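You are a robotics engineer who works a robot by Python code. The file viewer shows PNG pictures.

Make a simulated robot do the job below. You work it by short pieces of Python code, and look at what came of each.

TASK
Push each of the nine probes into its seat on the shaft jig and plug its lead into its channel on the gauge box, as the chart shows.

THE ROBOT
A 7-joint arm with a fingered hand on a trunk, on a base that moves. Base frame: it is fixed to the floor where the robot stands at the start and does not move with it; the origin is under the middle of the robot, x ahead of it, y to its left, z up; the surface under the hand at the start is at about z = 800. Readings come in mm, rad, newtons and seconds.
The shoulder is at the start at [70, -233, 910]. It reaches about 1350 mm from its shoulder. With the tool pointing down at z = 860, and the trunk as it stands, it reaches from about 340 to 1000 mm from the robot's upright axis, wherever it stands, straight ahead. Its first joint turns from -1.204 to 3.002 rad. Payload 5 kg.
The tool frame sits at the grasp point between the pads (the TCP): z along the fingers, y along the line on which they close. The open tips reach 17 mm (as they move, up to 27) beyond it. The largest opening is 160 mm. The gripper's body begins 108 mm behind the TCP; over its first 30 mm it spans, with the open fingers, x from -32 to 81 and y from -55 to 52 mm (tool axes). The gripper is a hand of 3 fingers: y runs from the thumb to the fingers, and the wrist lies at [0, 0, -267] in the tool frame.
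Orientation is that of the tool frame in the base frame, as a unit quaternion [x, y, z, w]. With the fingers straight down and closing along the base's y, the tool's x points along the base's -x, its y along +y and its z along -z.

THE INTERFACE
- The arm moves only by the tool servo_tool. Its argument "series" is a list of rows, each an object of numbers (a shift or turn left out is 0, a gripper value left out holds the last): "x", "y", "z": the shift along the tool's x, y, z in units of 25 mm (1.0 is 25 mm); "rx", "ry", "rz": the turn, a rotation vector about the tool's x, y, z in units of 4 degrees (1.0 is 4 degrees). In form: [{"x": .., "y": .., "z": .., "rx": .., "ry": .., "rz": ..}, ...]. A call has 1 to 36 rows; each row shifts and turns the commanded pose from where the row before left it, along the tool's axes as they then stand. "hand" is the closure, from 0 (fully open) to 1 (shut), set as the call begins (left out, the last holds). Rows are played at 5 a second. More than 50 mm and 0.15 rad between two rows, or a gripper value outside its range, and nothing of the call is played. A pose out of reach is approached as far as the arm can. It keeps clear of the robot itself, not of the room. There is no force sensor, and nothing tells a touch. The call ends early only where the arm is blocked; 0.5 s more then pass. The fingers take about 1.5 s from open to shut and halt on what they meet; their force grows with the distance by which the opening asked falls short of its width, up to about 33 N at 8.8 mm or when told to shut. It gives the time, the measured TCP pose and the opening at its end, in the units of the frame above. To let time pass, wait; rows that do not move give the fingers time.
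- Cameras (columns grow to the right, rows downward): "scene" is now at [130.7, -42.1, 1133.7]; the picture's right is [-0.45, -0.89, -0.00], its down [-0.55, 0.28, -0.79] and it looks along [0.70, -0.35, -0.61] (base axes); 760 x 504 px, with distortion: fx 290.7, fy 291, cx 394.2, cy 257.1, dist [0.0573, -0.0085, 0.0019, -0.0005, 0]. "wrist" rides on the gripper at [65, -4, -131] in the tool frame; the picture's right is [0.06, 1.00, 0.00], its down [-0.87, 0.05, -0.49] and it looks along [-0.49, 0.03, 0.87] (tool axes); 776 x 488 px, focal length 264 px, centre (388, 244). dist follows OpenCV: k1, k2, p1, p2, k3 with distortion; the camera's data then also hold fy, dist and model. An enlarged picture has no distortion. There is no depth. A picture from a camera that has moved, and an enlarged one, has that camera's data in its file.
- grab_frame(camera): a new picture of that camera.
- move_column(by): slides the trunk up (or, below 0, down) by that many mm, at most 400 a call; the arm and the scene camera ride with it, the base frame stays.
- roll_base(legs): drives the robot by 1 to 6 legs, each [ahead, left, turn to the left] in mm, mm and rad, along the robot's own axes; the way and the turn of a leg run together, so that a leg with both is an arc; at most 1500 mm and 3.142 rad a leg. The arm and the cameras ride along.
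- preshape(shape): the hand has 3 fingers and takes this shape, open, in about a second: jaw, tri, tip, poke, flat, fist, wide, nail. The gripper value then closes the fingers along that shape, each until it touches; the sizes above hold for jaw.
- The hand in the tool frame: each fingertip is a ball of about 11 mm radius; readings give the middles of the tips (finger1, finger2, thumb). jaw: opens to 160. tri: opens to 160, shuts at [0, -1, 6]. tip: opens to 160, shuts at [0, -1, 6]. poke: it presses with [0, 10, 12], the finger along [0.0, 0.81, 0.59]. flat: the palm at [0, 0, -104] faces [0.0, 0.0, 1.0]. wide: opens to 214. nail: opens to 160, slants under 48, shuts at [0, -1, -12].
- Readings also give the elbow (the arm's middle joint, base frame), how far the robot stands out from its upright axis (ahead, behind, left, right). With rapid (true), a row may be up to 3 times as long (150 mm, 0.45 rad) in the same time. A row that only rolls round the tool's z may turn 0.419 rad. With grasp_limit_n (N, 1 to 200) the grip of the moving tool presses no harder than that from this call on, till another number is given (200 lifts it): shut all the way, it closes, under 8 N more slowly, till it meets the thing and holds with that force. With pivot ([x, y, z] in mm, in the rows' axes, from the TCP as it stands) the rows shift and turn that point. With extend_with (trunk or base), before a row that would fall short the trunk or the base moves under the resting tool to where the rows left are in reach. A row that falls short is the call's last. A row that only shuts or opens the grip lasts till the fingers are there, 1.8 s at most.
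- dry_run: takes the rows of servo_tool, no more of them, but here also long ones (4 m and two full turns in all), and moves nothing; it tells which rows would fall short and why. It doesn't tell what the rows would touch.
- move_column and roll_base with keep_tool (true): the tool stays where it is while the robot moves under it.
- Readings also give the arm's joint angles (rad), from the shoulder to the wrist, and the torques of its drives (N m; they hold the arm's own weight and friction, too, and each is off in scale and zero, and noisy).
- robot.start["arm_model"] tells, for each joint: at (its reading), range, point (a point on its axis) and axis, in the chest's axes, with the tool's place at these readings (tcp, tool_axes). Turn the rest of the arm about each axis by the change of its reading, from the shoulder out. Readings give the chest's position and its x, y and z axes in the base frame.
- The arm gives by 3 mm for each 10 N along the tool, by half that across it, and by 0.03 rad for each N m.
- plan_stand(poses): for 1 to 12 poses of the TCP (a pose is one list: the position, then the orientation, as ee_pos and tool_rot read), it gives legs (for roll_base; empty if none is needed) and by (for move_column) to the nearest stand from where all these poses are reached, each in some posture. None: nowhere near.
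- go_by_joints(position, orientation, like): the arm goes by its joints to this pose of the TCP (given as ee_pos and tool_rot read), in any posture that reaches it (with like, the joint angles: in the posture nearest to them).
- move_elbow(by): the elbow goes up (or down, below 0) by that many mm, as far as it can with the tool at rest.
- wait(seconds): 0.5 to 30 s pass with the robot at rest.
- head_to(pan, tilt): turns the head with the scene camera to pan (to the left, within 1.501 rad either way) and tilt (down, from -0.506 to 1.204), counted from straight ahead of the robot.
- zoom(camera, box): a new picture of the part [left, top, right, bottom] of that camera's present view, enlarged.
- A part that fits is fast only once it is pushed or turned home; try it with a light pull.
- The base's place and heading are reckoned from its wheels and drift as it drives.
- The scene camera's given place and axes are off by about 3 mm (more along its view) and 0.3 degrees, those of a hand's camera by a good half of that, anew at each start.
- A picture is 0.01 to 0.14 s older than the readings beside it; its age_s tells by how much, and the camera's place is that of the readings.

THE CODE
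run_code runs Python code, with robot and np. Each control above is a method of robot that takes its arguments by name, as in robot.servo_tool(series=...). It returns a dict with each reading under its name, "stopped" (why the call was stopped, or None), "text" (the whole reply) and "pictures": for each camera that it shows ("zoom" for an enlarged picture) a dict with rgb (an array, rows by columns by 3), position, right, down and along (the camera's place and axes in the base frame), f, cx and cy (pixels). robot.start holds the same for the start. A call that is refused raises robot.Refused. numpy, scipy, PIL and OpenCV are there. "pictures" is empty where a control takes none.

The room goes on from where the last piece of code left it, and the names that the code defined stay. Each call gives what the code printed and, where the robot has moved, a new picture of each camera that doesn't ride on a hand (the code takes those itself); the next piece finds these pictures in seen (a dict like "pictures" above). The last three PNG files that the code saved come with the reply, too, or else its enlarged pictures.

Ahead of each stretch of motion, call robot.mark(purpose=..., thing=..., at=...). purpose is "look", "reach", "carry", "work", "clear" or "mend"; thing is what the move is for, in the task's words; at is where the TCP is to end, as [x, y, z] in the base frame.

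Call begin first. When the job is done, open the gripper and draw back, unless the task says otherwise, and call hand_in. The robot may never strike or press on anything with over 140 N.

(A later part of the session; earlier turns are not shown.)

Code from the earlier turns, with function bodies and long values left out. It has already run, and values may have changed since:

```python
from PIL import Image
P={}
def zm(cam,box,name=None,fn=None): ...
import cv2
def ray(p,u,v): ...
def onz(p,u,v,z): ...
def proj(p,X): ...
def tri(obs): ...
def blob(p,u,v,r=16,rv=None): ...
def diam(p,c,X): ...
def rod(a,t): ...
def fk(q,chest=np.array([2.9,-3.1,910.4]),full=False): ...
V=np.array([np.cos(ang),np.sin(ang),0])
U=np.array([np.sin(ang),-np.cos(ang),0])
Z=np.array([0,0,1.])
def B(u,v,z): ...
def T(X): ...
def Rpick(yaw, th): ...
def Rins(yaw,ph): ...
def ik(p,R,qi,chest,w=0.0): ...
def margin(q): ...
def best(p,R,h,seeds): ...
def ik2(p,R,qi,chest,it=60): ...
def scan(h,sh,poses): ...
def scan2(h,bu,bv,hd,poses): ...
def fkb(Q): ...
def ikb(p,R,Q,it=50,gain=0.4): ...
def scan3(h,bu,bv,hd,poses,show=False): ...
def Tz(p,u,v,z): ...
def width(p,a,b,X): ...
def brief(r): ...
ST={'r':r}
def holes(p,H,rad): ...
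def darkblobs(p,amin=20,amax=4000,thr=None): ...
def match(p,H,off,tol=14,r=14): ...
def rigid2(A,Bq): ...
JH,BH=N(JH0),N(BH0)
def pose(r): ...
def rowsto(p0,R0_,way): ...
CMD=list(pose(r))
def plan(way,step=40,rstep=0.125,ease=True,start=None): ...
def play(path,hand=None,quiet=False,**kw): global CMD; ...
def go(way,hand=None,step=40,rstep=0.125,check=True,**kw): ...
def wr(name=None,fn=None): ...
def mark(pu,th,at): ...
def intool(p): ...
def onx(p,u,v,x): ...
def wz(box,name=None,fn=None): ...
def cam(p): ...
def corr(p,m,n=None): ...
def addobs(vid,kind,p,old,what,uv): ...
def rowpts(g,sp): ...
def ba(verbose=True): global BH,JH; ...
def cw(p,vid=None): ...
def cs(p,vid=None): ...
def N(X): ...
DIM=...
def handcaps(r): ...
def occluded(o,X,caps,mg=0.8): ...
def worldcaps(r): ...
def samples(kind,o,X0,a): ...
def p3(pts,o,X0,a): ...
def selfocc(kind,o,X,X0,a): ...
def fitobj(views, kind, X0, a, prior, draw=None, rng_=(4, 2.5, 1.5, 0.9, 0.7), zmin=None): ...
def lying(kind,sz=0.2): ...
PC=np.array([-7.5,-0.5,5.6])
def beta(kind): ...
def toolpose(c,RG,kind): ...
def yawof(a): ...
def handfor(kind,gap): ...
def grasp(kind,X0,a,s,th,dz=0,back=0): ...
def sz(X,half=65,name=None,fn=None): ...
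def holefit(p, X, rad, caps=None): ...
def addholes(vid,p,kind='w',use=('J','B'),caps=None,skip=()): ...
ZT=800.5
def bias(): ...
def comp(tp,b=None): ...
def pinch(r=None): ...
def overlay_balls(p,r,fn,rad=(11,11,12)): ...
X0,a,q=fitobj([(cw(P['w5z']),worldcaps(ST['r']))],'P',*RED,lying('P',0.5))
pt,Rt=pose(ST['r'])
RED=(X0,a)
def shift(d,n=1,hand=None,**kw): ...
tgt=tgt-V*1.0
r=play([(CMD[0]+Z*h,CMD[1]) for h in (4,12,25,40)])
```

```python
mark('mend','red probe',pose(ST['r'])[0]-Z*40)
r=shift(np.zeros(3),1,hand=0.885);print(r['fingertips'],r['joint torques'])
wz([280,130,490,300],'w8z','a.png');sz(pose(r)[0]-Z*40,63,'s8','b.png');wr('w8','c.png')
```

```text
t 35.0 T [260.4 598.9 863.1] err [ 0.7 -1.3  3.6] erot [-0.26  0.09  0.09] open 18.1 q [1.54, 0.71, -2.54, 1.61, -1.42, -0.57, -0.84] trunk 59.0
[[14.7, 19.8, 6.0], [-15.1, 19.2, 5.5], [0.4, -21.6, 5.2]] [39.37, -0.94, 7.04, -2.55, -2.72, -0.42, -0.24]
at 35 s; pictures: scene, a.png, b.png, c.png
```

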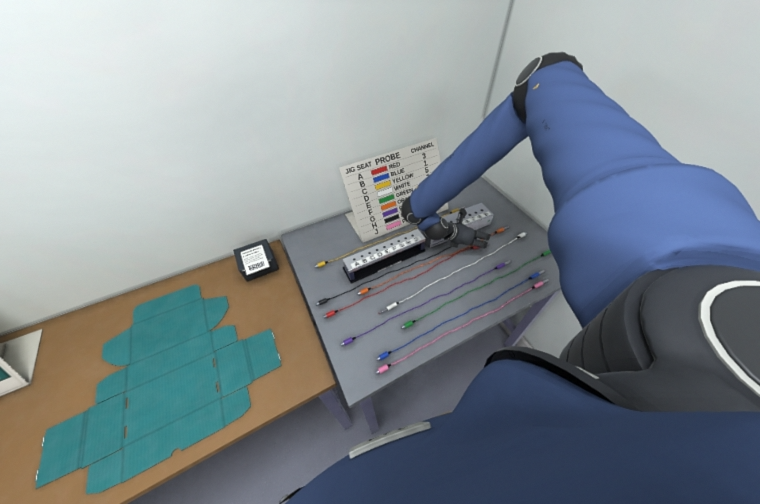

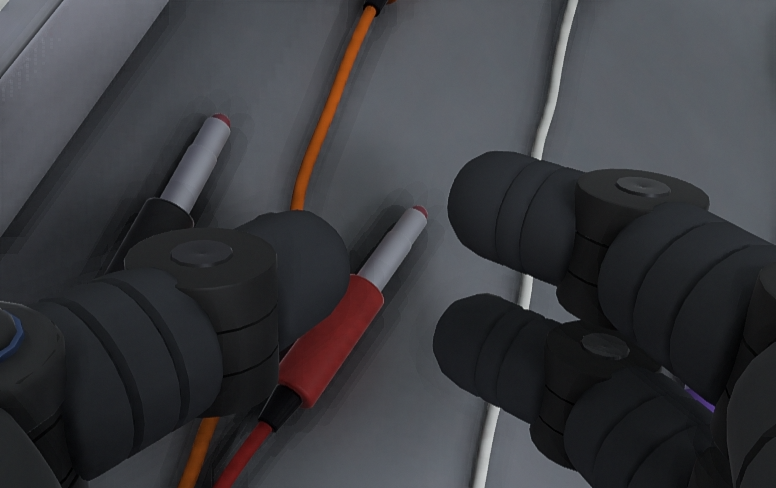

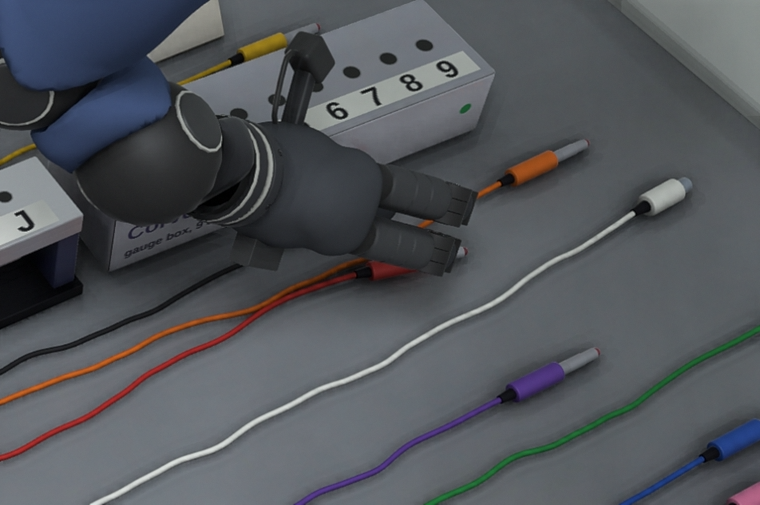

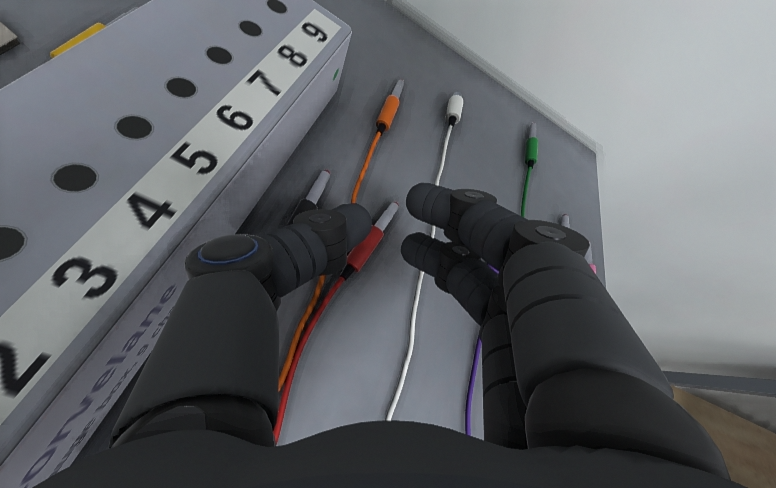

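```python
pc=cw(P['w8z']);X0=onz(pc,365,290,807);a=X0-onz(pc,295,392,807)
X0,a,q=fitobj([(pc,worldcaps(ST['r']))],'P',X0,a,lying('P',0.3),'a.png');print(T(X0),yawof(a),q);RED=(X0,a)
print('orange',[Tz(pc,*q,802.5).round(1) for q in((298,205),(207,425),(190,480))])
# furniture corners in the present frame
wj=cw(P['wJig'],'w0');wb=cw(P['wBox'],'w0');sb=cs(P['sBox'],'s0');s2h=cs(P['s2h'],'s2');w3b=cw(P['w3b'],'w3')
print('jig',[T(N(onz(wj,*q,878))).round() for q in((697,352),(635,445),(67,205),(103,77))])
print('jigbase',[Tz(s2h,*q,808).round() for q in((70,430),(405,284),(33,362))])
print('box',[Tz(s2h,*q,860).round() for q in((430,240),(709,131),(656,76),(382,177))],[Tz(w3b,*q,860).round() for q in((274,480),(299,5),(488,400),(520,10))])
print('chart',[Tz(s2h,*q,800).round() for q in((125,254),(509,104),(45,125))],[Tz(w3b,*q,800).round() for q in((197,265),(197,480))])
print('yellow',[Tz(w3b,*q,807).round() for q in((249,128),(249,196),(248,277))])
s2=cs(P['s2'],'s2');print('table',[Tz(s2,*q,800).round() for q in((350,404),(593,270),(472,168),(281,236))])
```

```text
[285.31 593.   806.9 ] -14.061503999018312 (112, 0.93)
orange [array([302.9, 617.6, 802.5]), array([236.3, 616.9, 802.5]), array([222.9, 615.6, 802.5])]
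jig [array([-234.,  688.,  878.]), array([-235.,  743.,  878.]), array([ 75., 741., 878.]), array([ 75., 683., 878.])]
jigbase [array([-237.,  687.,  808.]), array([ 83., 685., 808.]), array([-237.,  765.,  808.])]
box [array([101., 681., 860.]), array([396., 668., 860.]), array([402., 751., 860.]), array([105., 764., 860.])] [array([202., 763., 860.]), array([388., 754., 860.]), array([240., 675., 860.]), array([392., 668., 860.])]
chart [array([-116.,  843.,  800.]), array([304., 836., 800.]), array([-113., 1034.,  800.])] [array([303., 838., 800.]), array([196., 838., 800.])]
yellow [array([367., 807., 807.]), array([336., 807., 807.]), array([297., 808., 807.])]
table [array([-397.,  324.,  800.]), array([573., 308., 800.]), array([ 587., 1030.,  800.]), array([-394., 1041.,  800.])]
at 35 s; pictures: a.png
```

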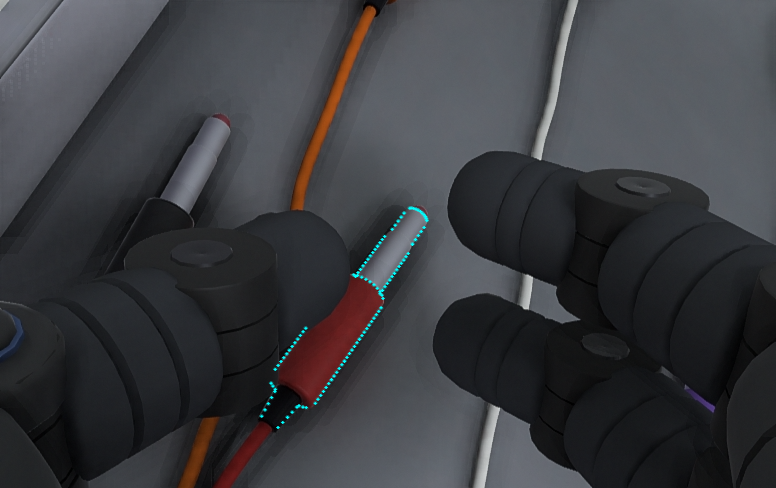

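```python
def handspheres(ft=None,gap=20):
    ft=ft or [[15,gap,5.6],[-15,gap,5.6],[0,-gap-1,5.3]]
    S=[];f1,f2,th=[np.array(x,float) for x in ft]
    for nm,t,sg,x,k in(('f1',f1,1,15,1),('f2',f2,1,-15,1),('th',th,-1,0,1.06)):
        d=np.array([x,t[1]+sg*13,-18]);m=np.array([x,sg*((51 if sg>0 else 56)+(abs(t[1])-25.5)*0.5),-56]);b=np.array([x,sg*35,-110])
        S+=[(nm+'tip',t,11*k),(nm+'d',(t+d)/2,11*k),(nm+'k1',d,14*k),(nm+'m',(d+m)/2,12.5*k),(nm+'k2',m,17*k),(nm+'p',(2*m+b)/3,15*k),(nm+'p',(m+2*b)/3,15*k)]
    for y in(-25,0,25):
        for z in(-125,-150): S.append(('palm',np.array([0,y,z]),34))
    S+=[('cam',np.array([66,-4,-136]),24),('stalk',np.array([42,-4,-145]),14),('pack',np.array([-40,0,-155]),20),('neck',np.array([0,0,-190]),40),('wrist',np.array([0,0,-228]),48),('wrist',np.array([0,0,-267]),55)]
    return S
def sdbox(X,c,h,yaw):
    d=X-np.array(c);cs_,sn=np.cos(yaw),np.sin(yaw);d=np.stack([d[:,0]*cs_+d[:,1]*sn,-d[:,0]*sn+d[:,1]*cs_,d[:,2]],1)
    q=np.abs(d)-np.array(h);return np.linalg.norm(np.maximum(q,0),axis=1)+np.minimum(q.max(1),0)
DONE={}
def clear(tp,ft=None,gap=20,top=3,skip=()):
    S=handspheres(ft,gap);X=T(np.array([tp[0]+tp[1]@s[1] for s in S]));rr=np.array([s[2] for s in S]);D={}
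    D['table']=X[:,2]-ZT;D['jig']=np.minimum(sdbox(X,(-80,714,839.5),(156,29,39),-0.011),sdbox(X,(-78,722,804),(161,39,5),-0.011));D['box']=sdbox(X,(251,716,830),(149,42,30.5),-0.045)
    Y=X-np.array([94,840,800]);n=np.array([0,-0.866,0.5]);t=np.array([0,0.5,0.866]);D['chart']=sdbox(np.c_[Y[:,0],Y@n,Y@t],(0,-2,150),(211,2,150),0)
    D['wall']=np.minimum(580-X[:,0],1040-X[:,1])
    for k,(c,kind) in DONE.items():
        c=T(c);d=np.linalg.norm(X[:,:2]-c[:2],axis=1);L=DIM[kind]['L']
        D[k]=np.minimum(np.hypot(np.maximum(d-DIM[kind]['r'],0),np.maximum(X[:,2]-c[2]-L,0)),np.hypot(np.maximum(d-3.5,0),np.maximum(X[:,2]-c[2]-L-12,0)))
    out=[]
    for k,d in D.items():
        if k in skip: continue
        d=d-rr
        if k=='table': d=np.where([s[0] in('f2tip','thtip') for s in S],99,d)
        i=d.argmin();out.append((round(float(d[i]),1),k,S[i][0]))
    return sorted(out)[:top]
c=RED[0]-22*RED[1];c[2]=ZT+12+4.5
for yw in(0,-5,-14): print(clear(toolpose(c,Rpick(yw,53),'P')))
b=bias()
tp1=toolpose(c,Rpick(-4,53),'P');tp2=toolpose(c-V*17,Rpick(-2,53),'P')
r=play(plan([comp(tp1,b)],step=14)+plan([comp(tp2,b)],step=6,start=comp(tp1,b)));print(T(pinch()),r['joint torques'])
wz([300,150,490,290],'w9z','a.png')
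```

```text
[(8.2, 'table', 'thd'), (8.3, 'box', 'thk2'), (56.7, 'jig', 'palm')]
[(3.2, 'box', 'thk2'), (8.2, 'table', 'thd'), (51.9, 'jig', 'palm')]
[(-5.0, 'box', 'thk2'), (8.2, 'table', 'thd'), (45.6, 'jig', 'wrist')]
t 37.4 T [262.3 584.3 824.2] err [-0.8 -1.1  1.9] erot [-0.05  0.08  0.07] open 19.0 q [1.48, 0.7, -2.52, 1.56, -1.39, -0.57, -0.83] trunk 59.0
[262.46 581.53 815.24] [38.06, 0.6, 6.96, -2.82, -2.48, -0.1, -0.26]
at 38 s; pictures: scene, a.png
```

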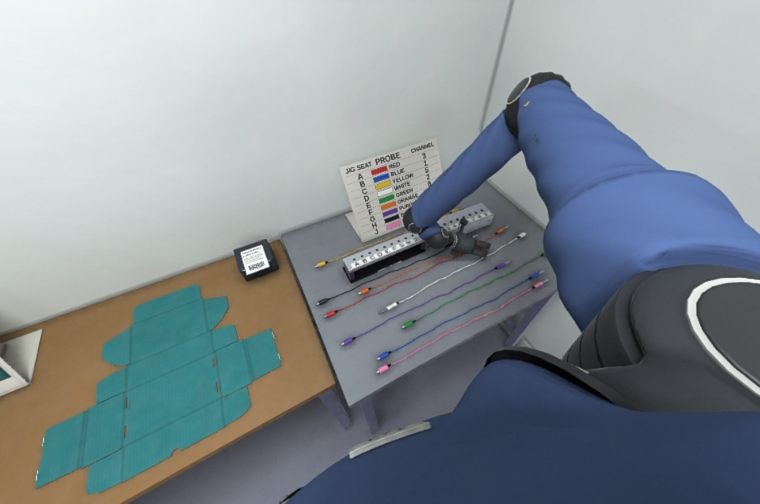

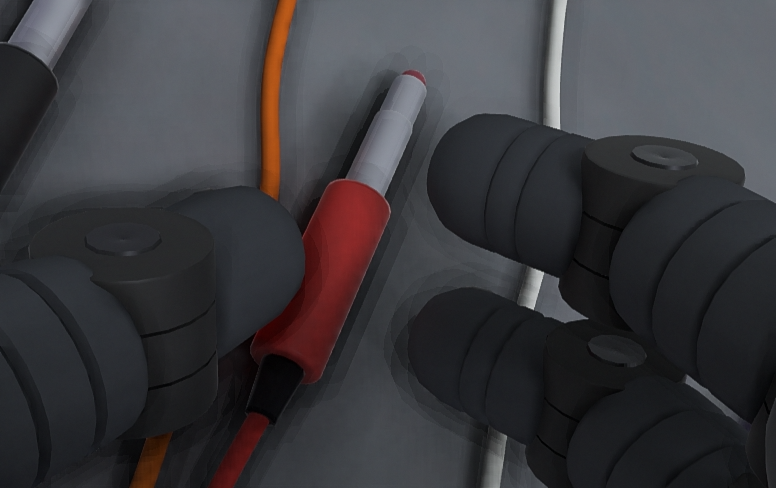

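```python
pc=cw(P['w9z']);X0=onz(pc,358,195,807);a=X0-onz(pc,284,365,807)
X0,a,q=fitobj([(pc,worldcaps(ST['r']))],'P',X0,a,lying('P',0.3));print(T(X0),yawof(a),q,T(X0-28*a));RED=(X0,a)
print('orange',[Tz(pc,*q,802.5).round(1) for q in((287,5),(272,100),(271,190),(158,440),(143,485))])
print('white',[Tz(pc,*q,802.5).round(1) for q in((553,120),(529,290),(494,450))])
pt,Rt=pose(ST['r']);print([T(pt+Rt@np.array(t)) for t in ST['r']['fingertips']])
sz(pose(r)[0],63,'s9','a.png')
```

```text
[286.62 584.89 807.  ] -5.673411785506959 (110, 0.95) [258.76 587.66 807.13]
orange [array([324.3, 609.9, 802.5]), array([301.8, 605.8, 802.5]), array([283.6, 600. , 802.5]), array([232.6, 603. , 802.5]), array([225.1, 602.6, 802.5])]
white [array([330.4, 547.6, 802.5]), array([287.9, 544.7, 802.5]), array([253. , 544.8, 802.5])]
[array([279.76, 572.  , 837.93]), array([262.58, 560.45, 816.48]), array([261.79, 604.02, 814.04])]
at 38 s; pictures: a.png
```

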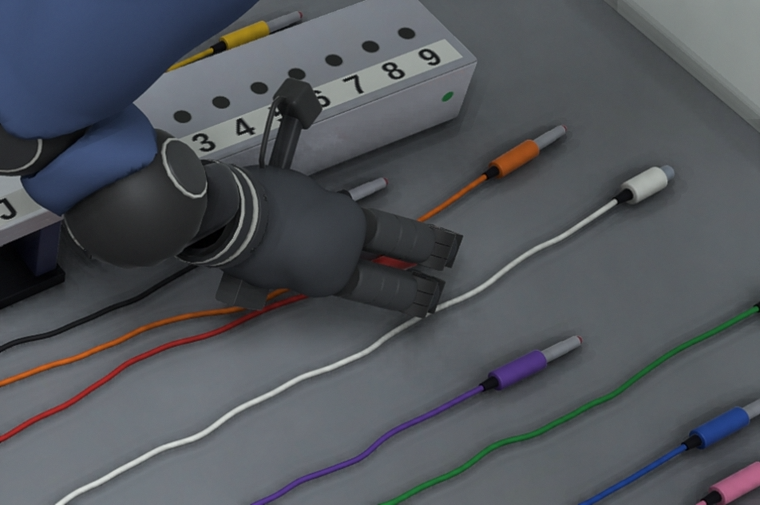

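```python
def RGof(a,th,roll=1.6):
    RG=Rpick(yawof(a),th);ah=np.array([a[0],a[1],0]);ah/=np.linalg.norm(ah)
    Rr_=rod(ah,np.radians(roll))
    if (Rr_@RG[:,1])[2]<0: Rr_=Rr_.T
    return Rr_@RG
def tipsT(r=None):
    r=r or ST['r'];pt,Rt=pose(r);return np.array([T(pt+Rt@np.array(t)) for t in r['fingertips']]).round(1).tolist()
c=RED[0]-27*RED[1];c[2]=812.6
b=bias();tp=toolpose(c,RGof(RED[1],53),'P');tpa=(tp[0]+Z*3,tp[1])
r=play([comp(tpa,b),comp(tpa,b),comp(tp,b)]);print(T(pinch()),tipsT(),r['joint torques'])
wz([300,150,490,290],'w10z','a.png')
```

```text
t 38.4 T [260.2 592.3 824.1] err [-0.4  0.6  4.5] erot [0.21 0.01 0.24] open 19.0 q [1.46, 0.68, -2.5, 1.5, -1.42, -0.5, -0.84] trunk 59.0
[260.2  589.36 815.21] [[276.9, 579.4, 838.2], [259.0, 568.4, 817.0], [260.3, 610.4, 814.7]] [36.79, 1.2, 6.57, -2.1, -1.75, 0.27, -0.36]
at 38 s; pictures: scene, a.png
```

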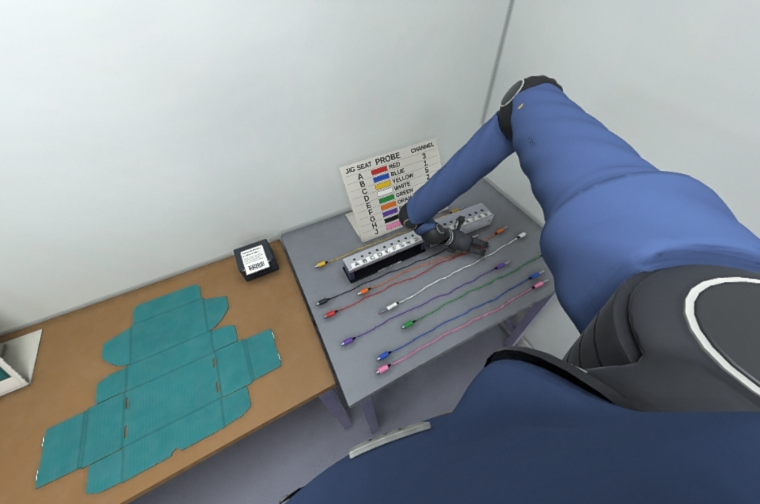

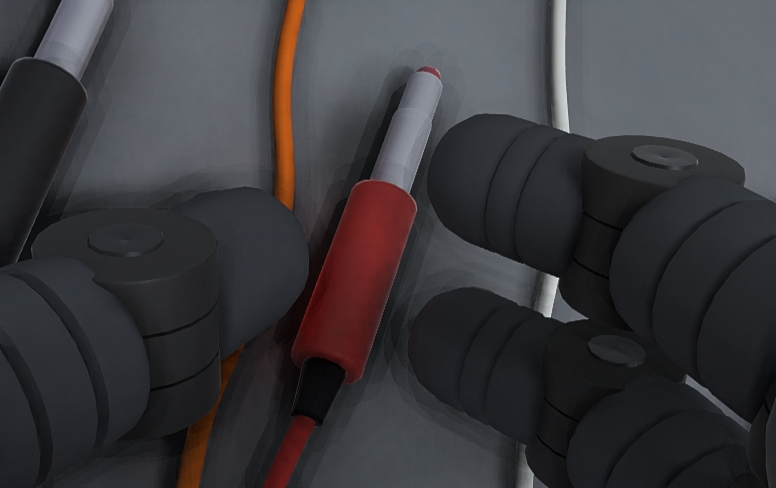

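```python
pc=cw(P['w10z'])
X0,a,q=fitobj([(pc,worldcaps(ST['r']))],'P',*RED,lying('P',2));print(T(X0),yawof(a),q,T(X0-28*a))
print('orange',[Tz(pc,*q,802.5).round(1) for q in((296,5),(284,100),(286,198),(232,352),(212,400),(190,480))])
overlay_balls(pc,ST['r'],'a.png',(11,11,11.6))
wz([300,190,400,280],None,'b.png')
im=np.array(Image.open('b.png'));Image.fromarray(np.clip((im/255.)**0.5*300,0,255).astype(np.uint8)).save('b.png')
```

```text
[286.66 585.06 806.96] -5.758202102589601 (114, 0.95) [258.8  587.87 807.08]
orange [array([323.8, 610.9, 802.5]), array([301.5, 607.7, 802.5]), array([281.6, 602.1, 802.5]), array([249.6, 603.8, 802.5]), array([240.4, 604.8, 802.5]), array([226.8, 604.5, 802.5])]
at 38 s; pictures: a.png, b.png
```

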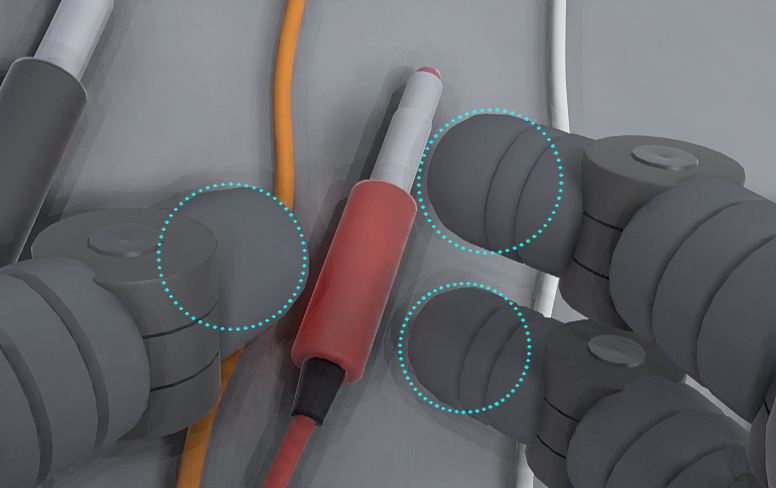

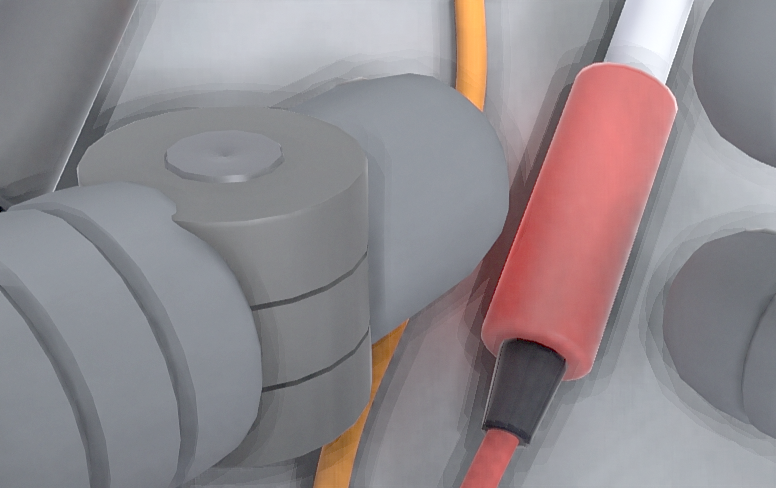

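```python
r=shift(np.zeros(3),1,hand=0.835);print(T(pinch()),tipsT(),r['joint torques'])
r=shift(-Z*0.8-V*1.2,2,hand=0.915);print(T(pinch()),tipsT(),r['joint torques'])
p=wz([300,150,490,290],'w11z','a.png');pc=cw(p)
X0,a,q=fitobj([(pc,worldcaps(ST['r']))],'P',*RED,lying('P',2));print(T(X0),yawof(a),q,T(X0-28*a))
```

```text
t 39.3 T [260.4 590.8 824.3] err [-0.2 -0.9  4.7] erot [ 0.23 -0.23 -0.01] open 26.7 q [1.46, 0.68, -2.5, 1.5, -1.42, -0.5, -0.84] trunk 59.0
[260.45 587.85 815.41] [[277.5, 573.7, 840.3], [260.8, 562.5, 818.3], [258.8, 611.7, 814.0]] [36.95, -1.56, 8.68, -2.58, 0.1, -0.04, -0.35]
t 40.6 T [259.8 588.8 822.8] err [-0.8 -1.7  4. ] erot [ 0.08 -0.04  0.17] open 12.3 q [1.46, 0.68, -2.5, 1.5, -1.42, -0.5, -0.84] trunk 59.0
[259.79 585.79 813.92] [[275.7, 579.5, 836.4], [260.2, 565.2, 815.0], [260.1, 602.7, 814.7]] [38.76, 0.68, 7.87, -3.24, -0.59, -0.57, -0.27]
[286.02 582.54 807.33] -4.695619904643369 (85, 0.89) [258.11 584.83 807.38]
at 41 s; pictures: scene, a.png
```

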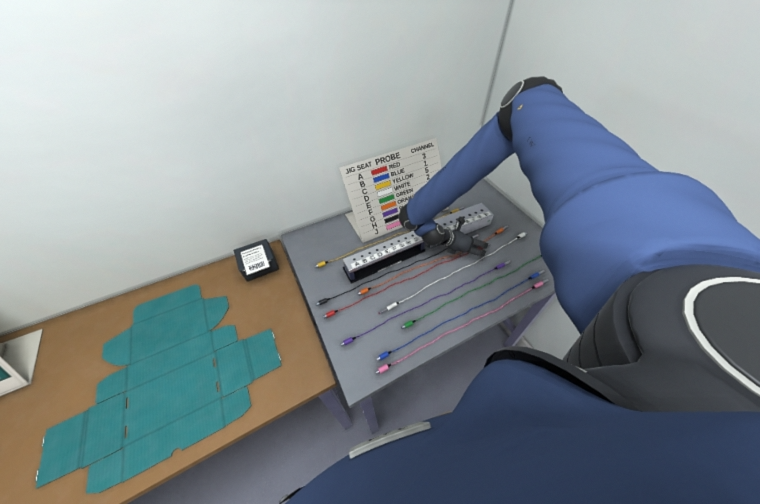

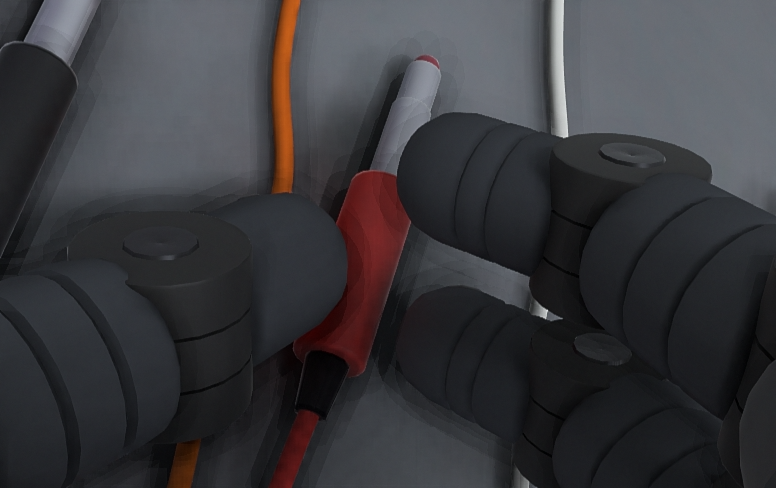

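```python
RED=(X0,a)
def turn(ax,deg,about,d=np.zeros(3),n=2,hand=None,**kw):
    p0,R=CMD;path=[]
    for i in range(n):
        Q=rod(ax/np.linalg.norm(ax),np.radians(deg)*(i+1)/n);path.append((about+Q@(p0-about)+d*(i+1)/n,Q@R))
    return play(path,hand,**kw)
pt,Rt=pose(ST['r']);thumb=pt+Rt@np.array(ST['r']['fingertips'][2])
r=turn(RED[1],5,thumb);print(T(pinch()),tipsT(),r['joint torques'])
p=wz([300,150,490,290],'w12z','a.png');pc=cw(p)
X0,a,q=fitobj([(pc,worldcaps(ST['r']))],'P',*RED,lying('P',2));print(T(X0),yawof(a),q,T(X0-28*a))
print('orange',[Tz(pc,*q,802.5).round(1) for q in((285,100),(285,190),(183,460))])
```

```text
t 41.7 T [259.5 589.1 823. ] err [-1.1 -1.1  5.3] erot [ 0.25 -0.1  -0.04] open 12.7 q [1.47, 0.68, -2.52, 1.54, -1.4, -0.55, -0.74] trunk 59.0
[259.53 586.9  813.89] [[275.4, 577.3, 835.4], [257.7, 567.8, 812.3], [259.8, 606.7, 814.9]] [36.33, -2.38, 8.7, -2.61, 0.89, -0.55, -0.38]
[286.74 583.99 808.07] -4.652725691220711 (105, 0.93) [258.84 586.26 808.18]
orange [array([302.3, 605.8, 802.5]), array([283.3, 601. , 802.5]), array([229.4, 604.9, 802.5])]
at 42 s; pictures: scene, a.png
```

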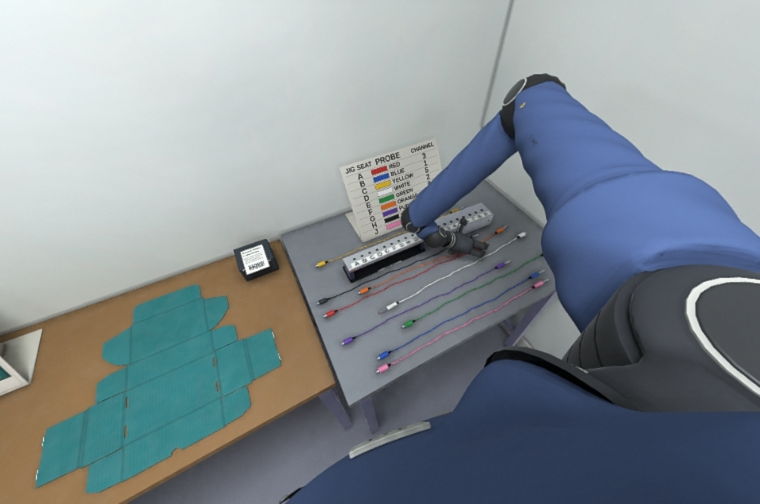

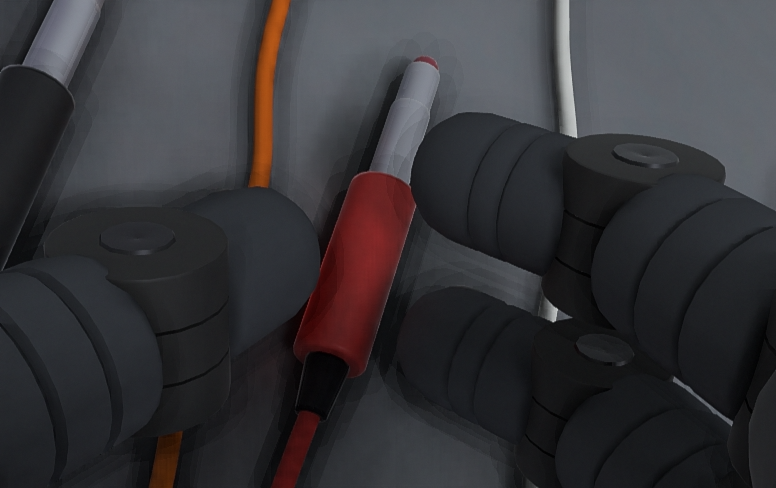

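```python
RED=(X0,a)
r=shift(Z*1.0,1,hand=1.0,grasp_limit_n=8);print(T(pinch()),tipsT(),r['joint torques'],r['fingertips'])
p=wz([300,150,490,290],'w13z','a.png');pc=cw(p)
def inhand(X0,a,r=None):
    pt,Rt=pose(r or ST['r']);RG=Rt@rod(Z,beta(ST.get('kind','P')));c=pt+Rt@PC
    al=RG.T@a;d=RG.T@(X0-c);s=d@al;off=d-s*al
    n=np.cross([0,1,0],al);n/=np.linalg.norm(n)
    return 's %.1f off n %.1f e %.1f phi %.1f skew %.1f'%(s,off@n,off[1],np.degrees(np.arctan2(al[0],al[2])),np.degrees(np.arcsin(al[1])))
X0,a,q=fitobj([(pc,worldcaps(ST['r']))],'P',*RED,lying('P',2));print(T(X0),yawof(a),q,inhand(X0,a))
def hold(X0,a):
    pt,Rt=pose(ST['r']);ST['h']=(Rt.T@(X0-pt),Rt.T@a)
def held(tp=None):
    pt,Rt=tp or pose(ST['r']);return pt+Rt@ST['h'][0],Rt@ST['h'][1]
hold(X0,a)
mark('carry','red probe',JH[0]+Z*30)
r=play([(CMD[0]+Z*h,CMD[1]) for h in (4,11,19,27)]);print(r['fingertips'],r['joint torques'])
p=wz([300,150,490,290],'w14z','b.png')
```

```text
t 42.8 T [258.4 588.8 823.8] err [-2.2 -1.4  5.1] erot [-0.27  0.03 -0.03] open 0.1 q [1.47, 0.68, -2.52, 1.54, -1.4, -0.54, -0.75] trunk 59.0
[258.44 586.54 814.71] [[274.0, 587.7, 833.1], [258.6, 568.9, 813.5], [260.3, 596.0, 818.5]] [35.71, 1.72, 5.95, -3.58, -0.18, -0.2, -0.14] [[15.6, 6.3, 6.9], [-14.1, 15.8, 7.3], [-0.5, -8.0, 4.4]]
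[288.47 581.91 807.08] -6.369833869458813 (30, 1.0) s 30.4 off n -7.5 e 1.7 phi 37.0 skew 0.6
t 44.1 T [261.3 589.3 847.5] err [ 0.7 -0.9  1.8] erot [0.04 0.16 0.03] open 0.1 q [1.52, 0.71, -2.52, 1.59, -1.43, -0.55, -0.74] trunk 59.0
[[15.5, 6.0, 5.9], [-14.8, 7.7, 5.0], [-0.2, -4.4, 3.9]] [38.38, -0.5, 7.18, -3.15, -2.77, -0.23, -0.17]
at 44 s; pictures: scene, a.png, b.png
```

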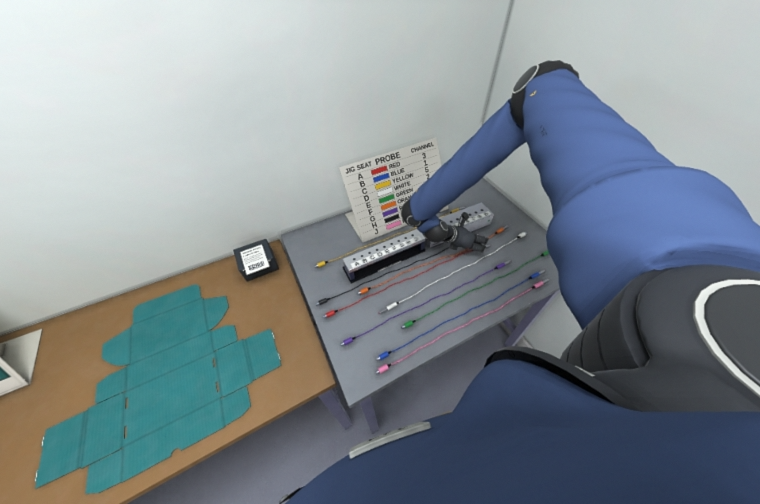

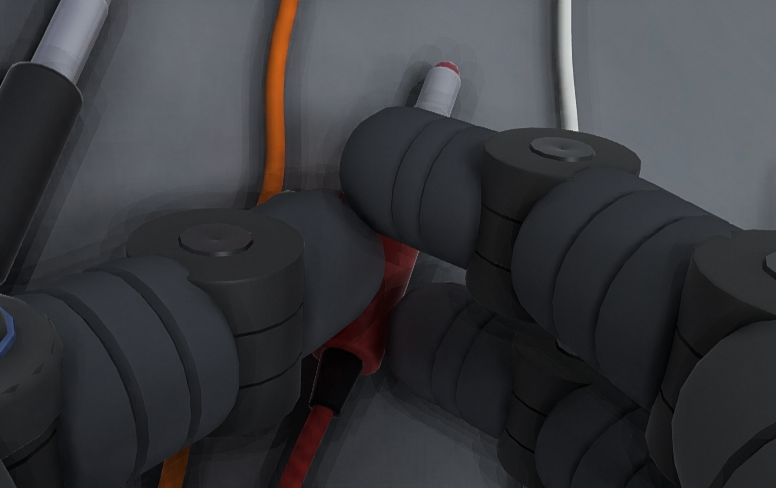

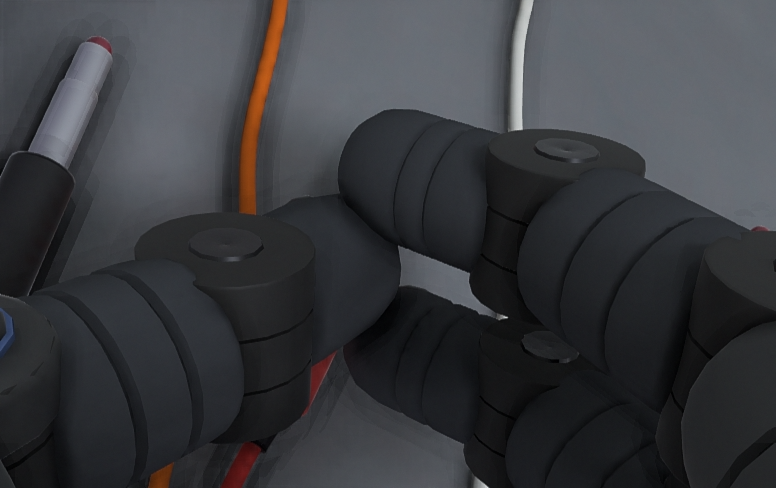

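```python
mark('mend','red probe',B(268,584,815))
r=go([(B(265,580,900),Rpick(-5,0))],hand=0.5)
r=robot.preshape(shape='nail');ST['r']=r;print(r['fingertips'],r['opening'])
r=go([(B(268,584,850),Rpick(-5,0))],hand=1-23/160,step=15,grasp_limit_n=5);print(r['fingertips'],r['opening'])
p=wz([270,150,510,300],'w15z','a.png');sz(pose(r)[0],63,'s15','b.png');wr('w15','c.png')
def bright(fn,g=0.55):
    im=np.array(Image.open(fn));Image.fromarray(np.clip((im/255.)**g*270,0,255).astype(np.uint8)).save(fn)
bright('a.png');bright('b.png')
```

```text
t 47.1 T [264.6 579.7 902.1] err [-0.4 -0.3  2.1] erot [ 0.09 -0.07  0.09] open 79.4 q [1.59, 1.31, -2.11, 1.64, -1.05, -0.04, -1.17] trunk 59.0
[[15.3, 89.0, 5.8], [-15.4, 89.1, 7.1], [0.3, -90.9, 4.8]] 158.2
t 49.7 T [268.8 582.2 853.8] err [ 0.8 -1.8  3.8] erot [ 0.09 -0.07  0.09] open 60.8 q [1.5, 1.27, -2.11, 1.58, -0.96, -0.03, -1.18] trunk 54.0
[[14.7, 32.7, -9.7], [-15.0, 33.2, -9.7], [-0.3, -49.0, 3.9]] 60.8
at 50 s; pictures: scene, c.png, a.png, b.png
```

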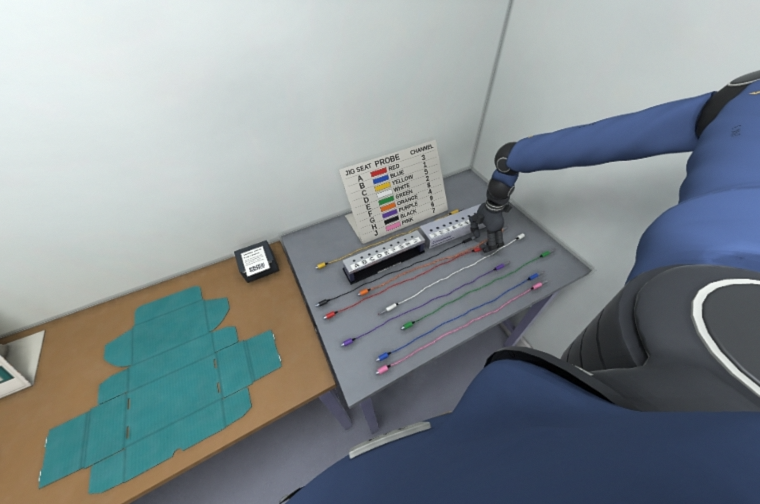

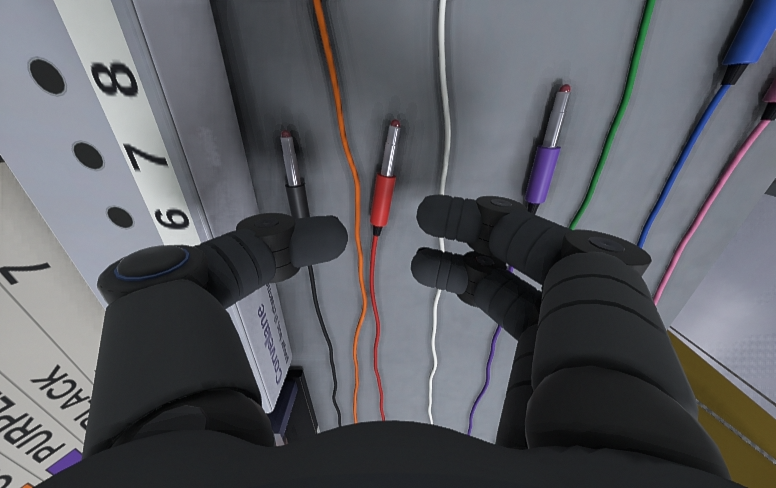

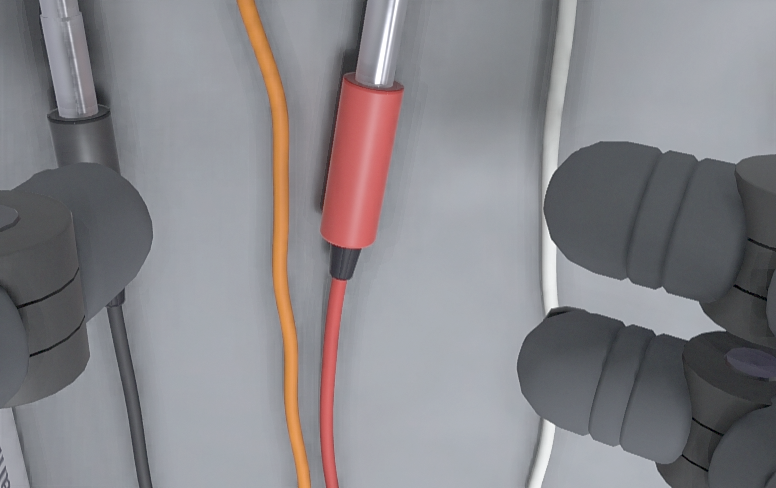

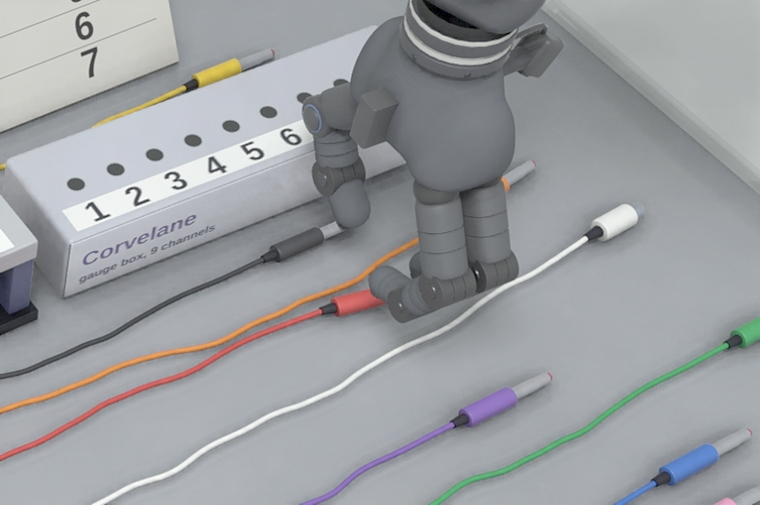

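```python
r=robot.wait(seconds=0.5);ST['r']=r;print(r['clock'],r['fingertips'],r['opening'],T(r['ee_pos']))
p=wz([270,150,510,300],'w15z','a.png');sz(pose(r)[0],40,'s15','b.png');wr('w15','c.png')
bright('a.png');bright('b.png')
```

```text
50.8 [[14.7, 22.2, -12.1], [-14.4, 22.3, -12.2], [0.1, -24.8, -12.0]] 25.1 [268.76 584.91 851.9 ]
at 51 s; pictures: scene, c.png, a.png, b.png
```

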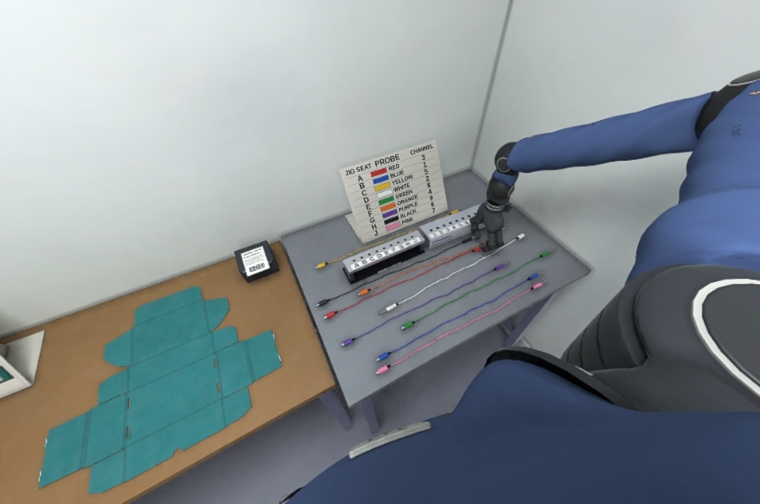

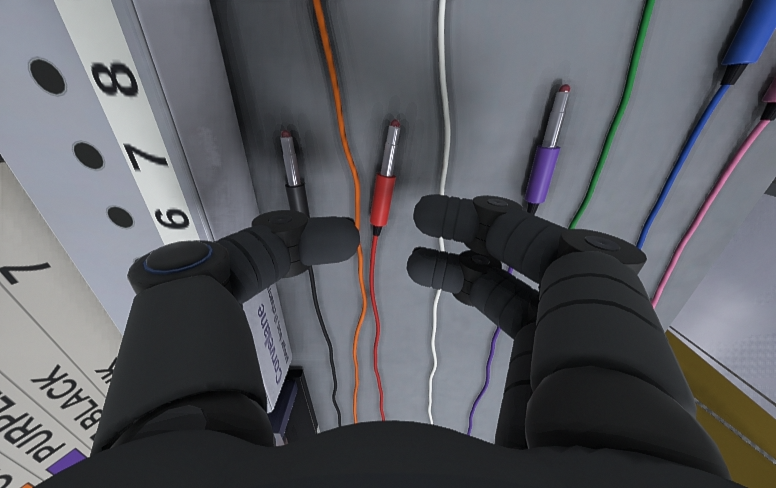

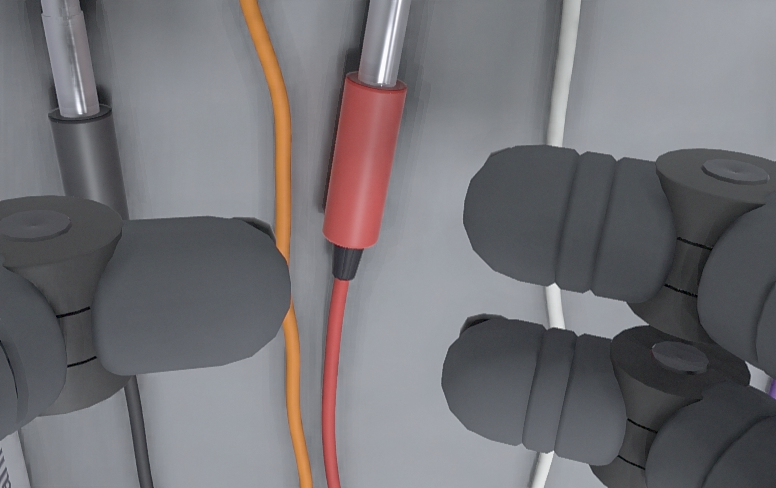

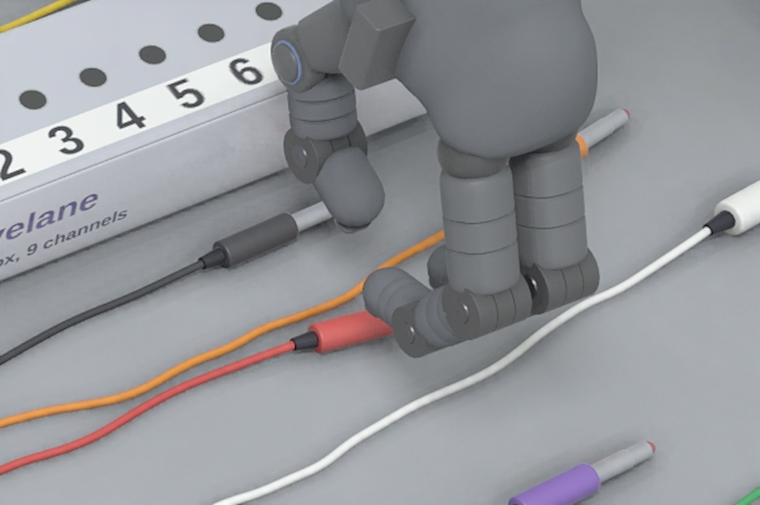

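```python
pc=cw(P['w15z']);X0=onz(pc,377,85,807);a=X0-onz(pc,350,240,807)
X0,a,q=fitobj([(pc,worldcaps(ST['r']))],'P',X0,a,lying('P',2));print(T(X0),yawof(a),q,T(X0-28*a));RED=(X0,a)
print('orange',[Tz(pc,*q,802.5).round(1).tolist() for q in((281,110),(282,200),(292,340))],'white',[Tz(pc,*q,802.5).round(1).tolist() for q in((560,90),(553,300),(545,460))])
r=go([(B(260,578,900),Rpick(-4,15))],hand=0.5,grasp_limit_n=200)
r=robot.preshape(shape='tip');ST['r']=r
c=RED[0]-22*RED[1];c[2]=819
tp1=toolpose(c+Z*30,RGof(U,53,3),'P')
r=go([tp1],hand=0.895,step=25);print(T(pinch()),tipsT())
b=bias();tp1=toolpose(c,RGof(U,53,3),'P');print(clear(tp1))
r=go([comp(tp1,b)],step=14);print(T(pinch()),tipsT(),r['joint torques'])
p=wz([300,150,490,290],'w16z','a.png')
```

```text
[284.34 584.05 802.22] -11.499229092439148 (104, 0.91) [256.91 589.63 802.19]
orange [[279.7, 604.4, 802.5], [259.0, 606.0, 802.5], [221.7, 606.6, 802.5]] white [[282.5, 545.0, 802.5], [231.5, 542.7, 802.5], [182.0, 541.3, 802.5]]
t 52.3 T [259.2 576.7 904.5] err [-0.8 -1.3  4.5] erot [ 0.18  0.07 -0.04] open 79.7 q [1.58, 1.24, -2.11, 1.73, -1.18, -0.3, -1.01] trunk 60.0
t 55.5 T [262.8 591.6 861.3] err [ 0.3 -0.1  3.5] erot [ 0.05 -0.29  0.23] open 21.2 q [1.51, 0.75, -2.46, 1.61, -1.48, -0.59, -0.9] trunk 60.0
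[263.15 588.37 852.5 ] [[282.2, 581.0, 875.0], [266.1, 566.2, 855.0], [260.1, 614.1, 848.1]]
[(8.8, 'table', 'thd'), (17.1, 'box', 'thk2'), (59.6, 'jig', 'palm')]
t 56.9 T [262.2 591.3 828.1] err [-0.  -0.5  3.8] erot [-0.03 -0.07  0.27] open 16.6 q [1.45, 0.72, -2.45, 1.55, -1.43, -0.6, -0.92] trunk 60.0
[262.44 588.02 819.31] [[280.4, 581.5, 842.3], [262.9, 568.6, 820.9], [261.0, 608.9, 817.9]] [38.51, 2.33, 7.73, -2.36, -2.69, -0.26, -0.25]
at 57 s; pictures: scene, a.png
```

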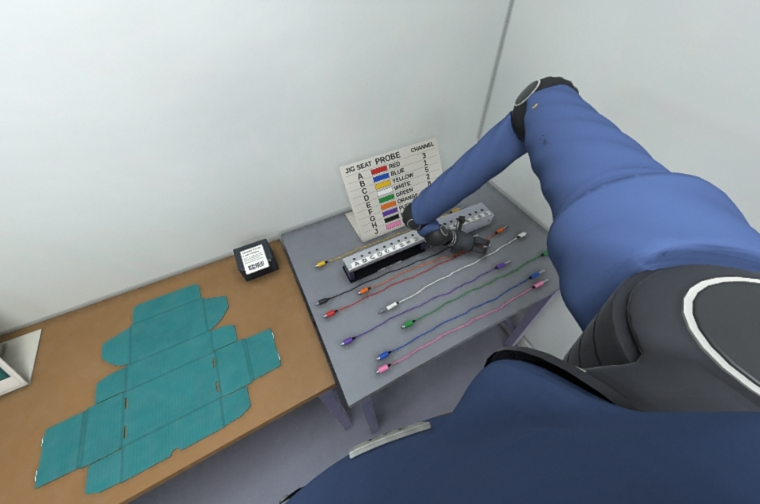

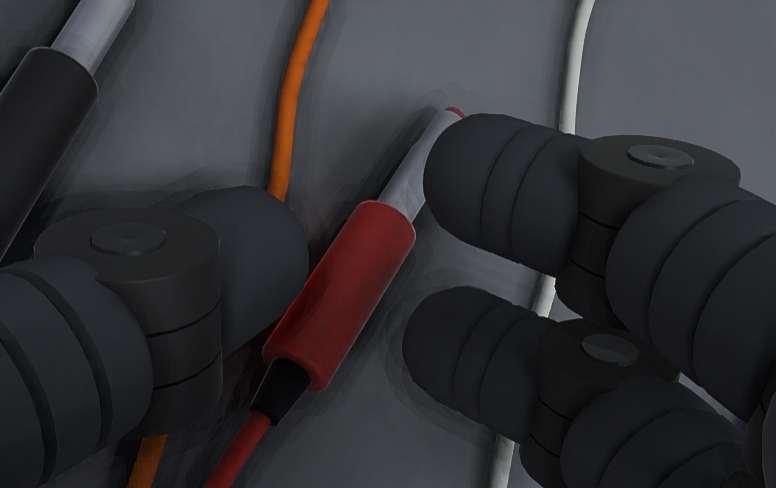

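```python
pc=cw(P['w16z'])
X0,a,q=fitobj([(pc,worldcaps(ST['r'])),(cw(P['w15z']),worldcaps(P['w15z']['r']))],'P',RED[0]+Z*4,RED[1],lying('P',5),'b.png');print(T(X0),yawof(a),q)
p0,R=CMD
r=play([(p0-V*d,R) for d in (3,8,13,17,20,20,17)]);print(T(pinch()),tipsT(),r['joint torques'])
p=wz([300,150,490,290],'w17z','a.png');pc=cw(p)
X0,a,q=fitobj([(pc,worldcaps(ST['r']))],'P',X0-V*10,U,lying('P',.3));print(T(X0),yawof(a),q,T(X0-28*a))
```

```text
[286.54 583.78 806.47] -11.487726788761158 (195, 0.93)
t 58.5 T [260.9 573.8 827.8] err [-1.3 -1.   3.5] erot [-0.03 -0.07  0.27] open 16.6 q [1.45, 0.74, -2.46, 1.59, -1.44, -0.61, -0.89] trunk 60.0
[261.12 570.52 819.01] [[279.0, 564.0, 842.0], [261.6, 551.1, 820.6], [259.7, 591.4, 817.6]] [37.28, 1.82, 8.19, -2.61, -2.71, -0.27, -0.27]
[287.75 573.52 807.13] -3.721965155732082 (107, 0.95) [259.81 575.34 807.19]
at 59 s; pictures: scene, b.png, a.png
```

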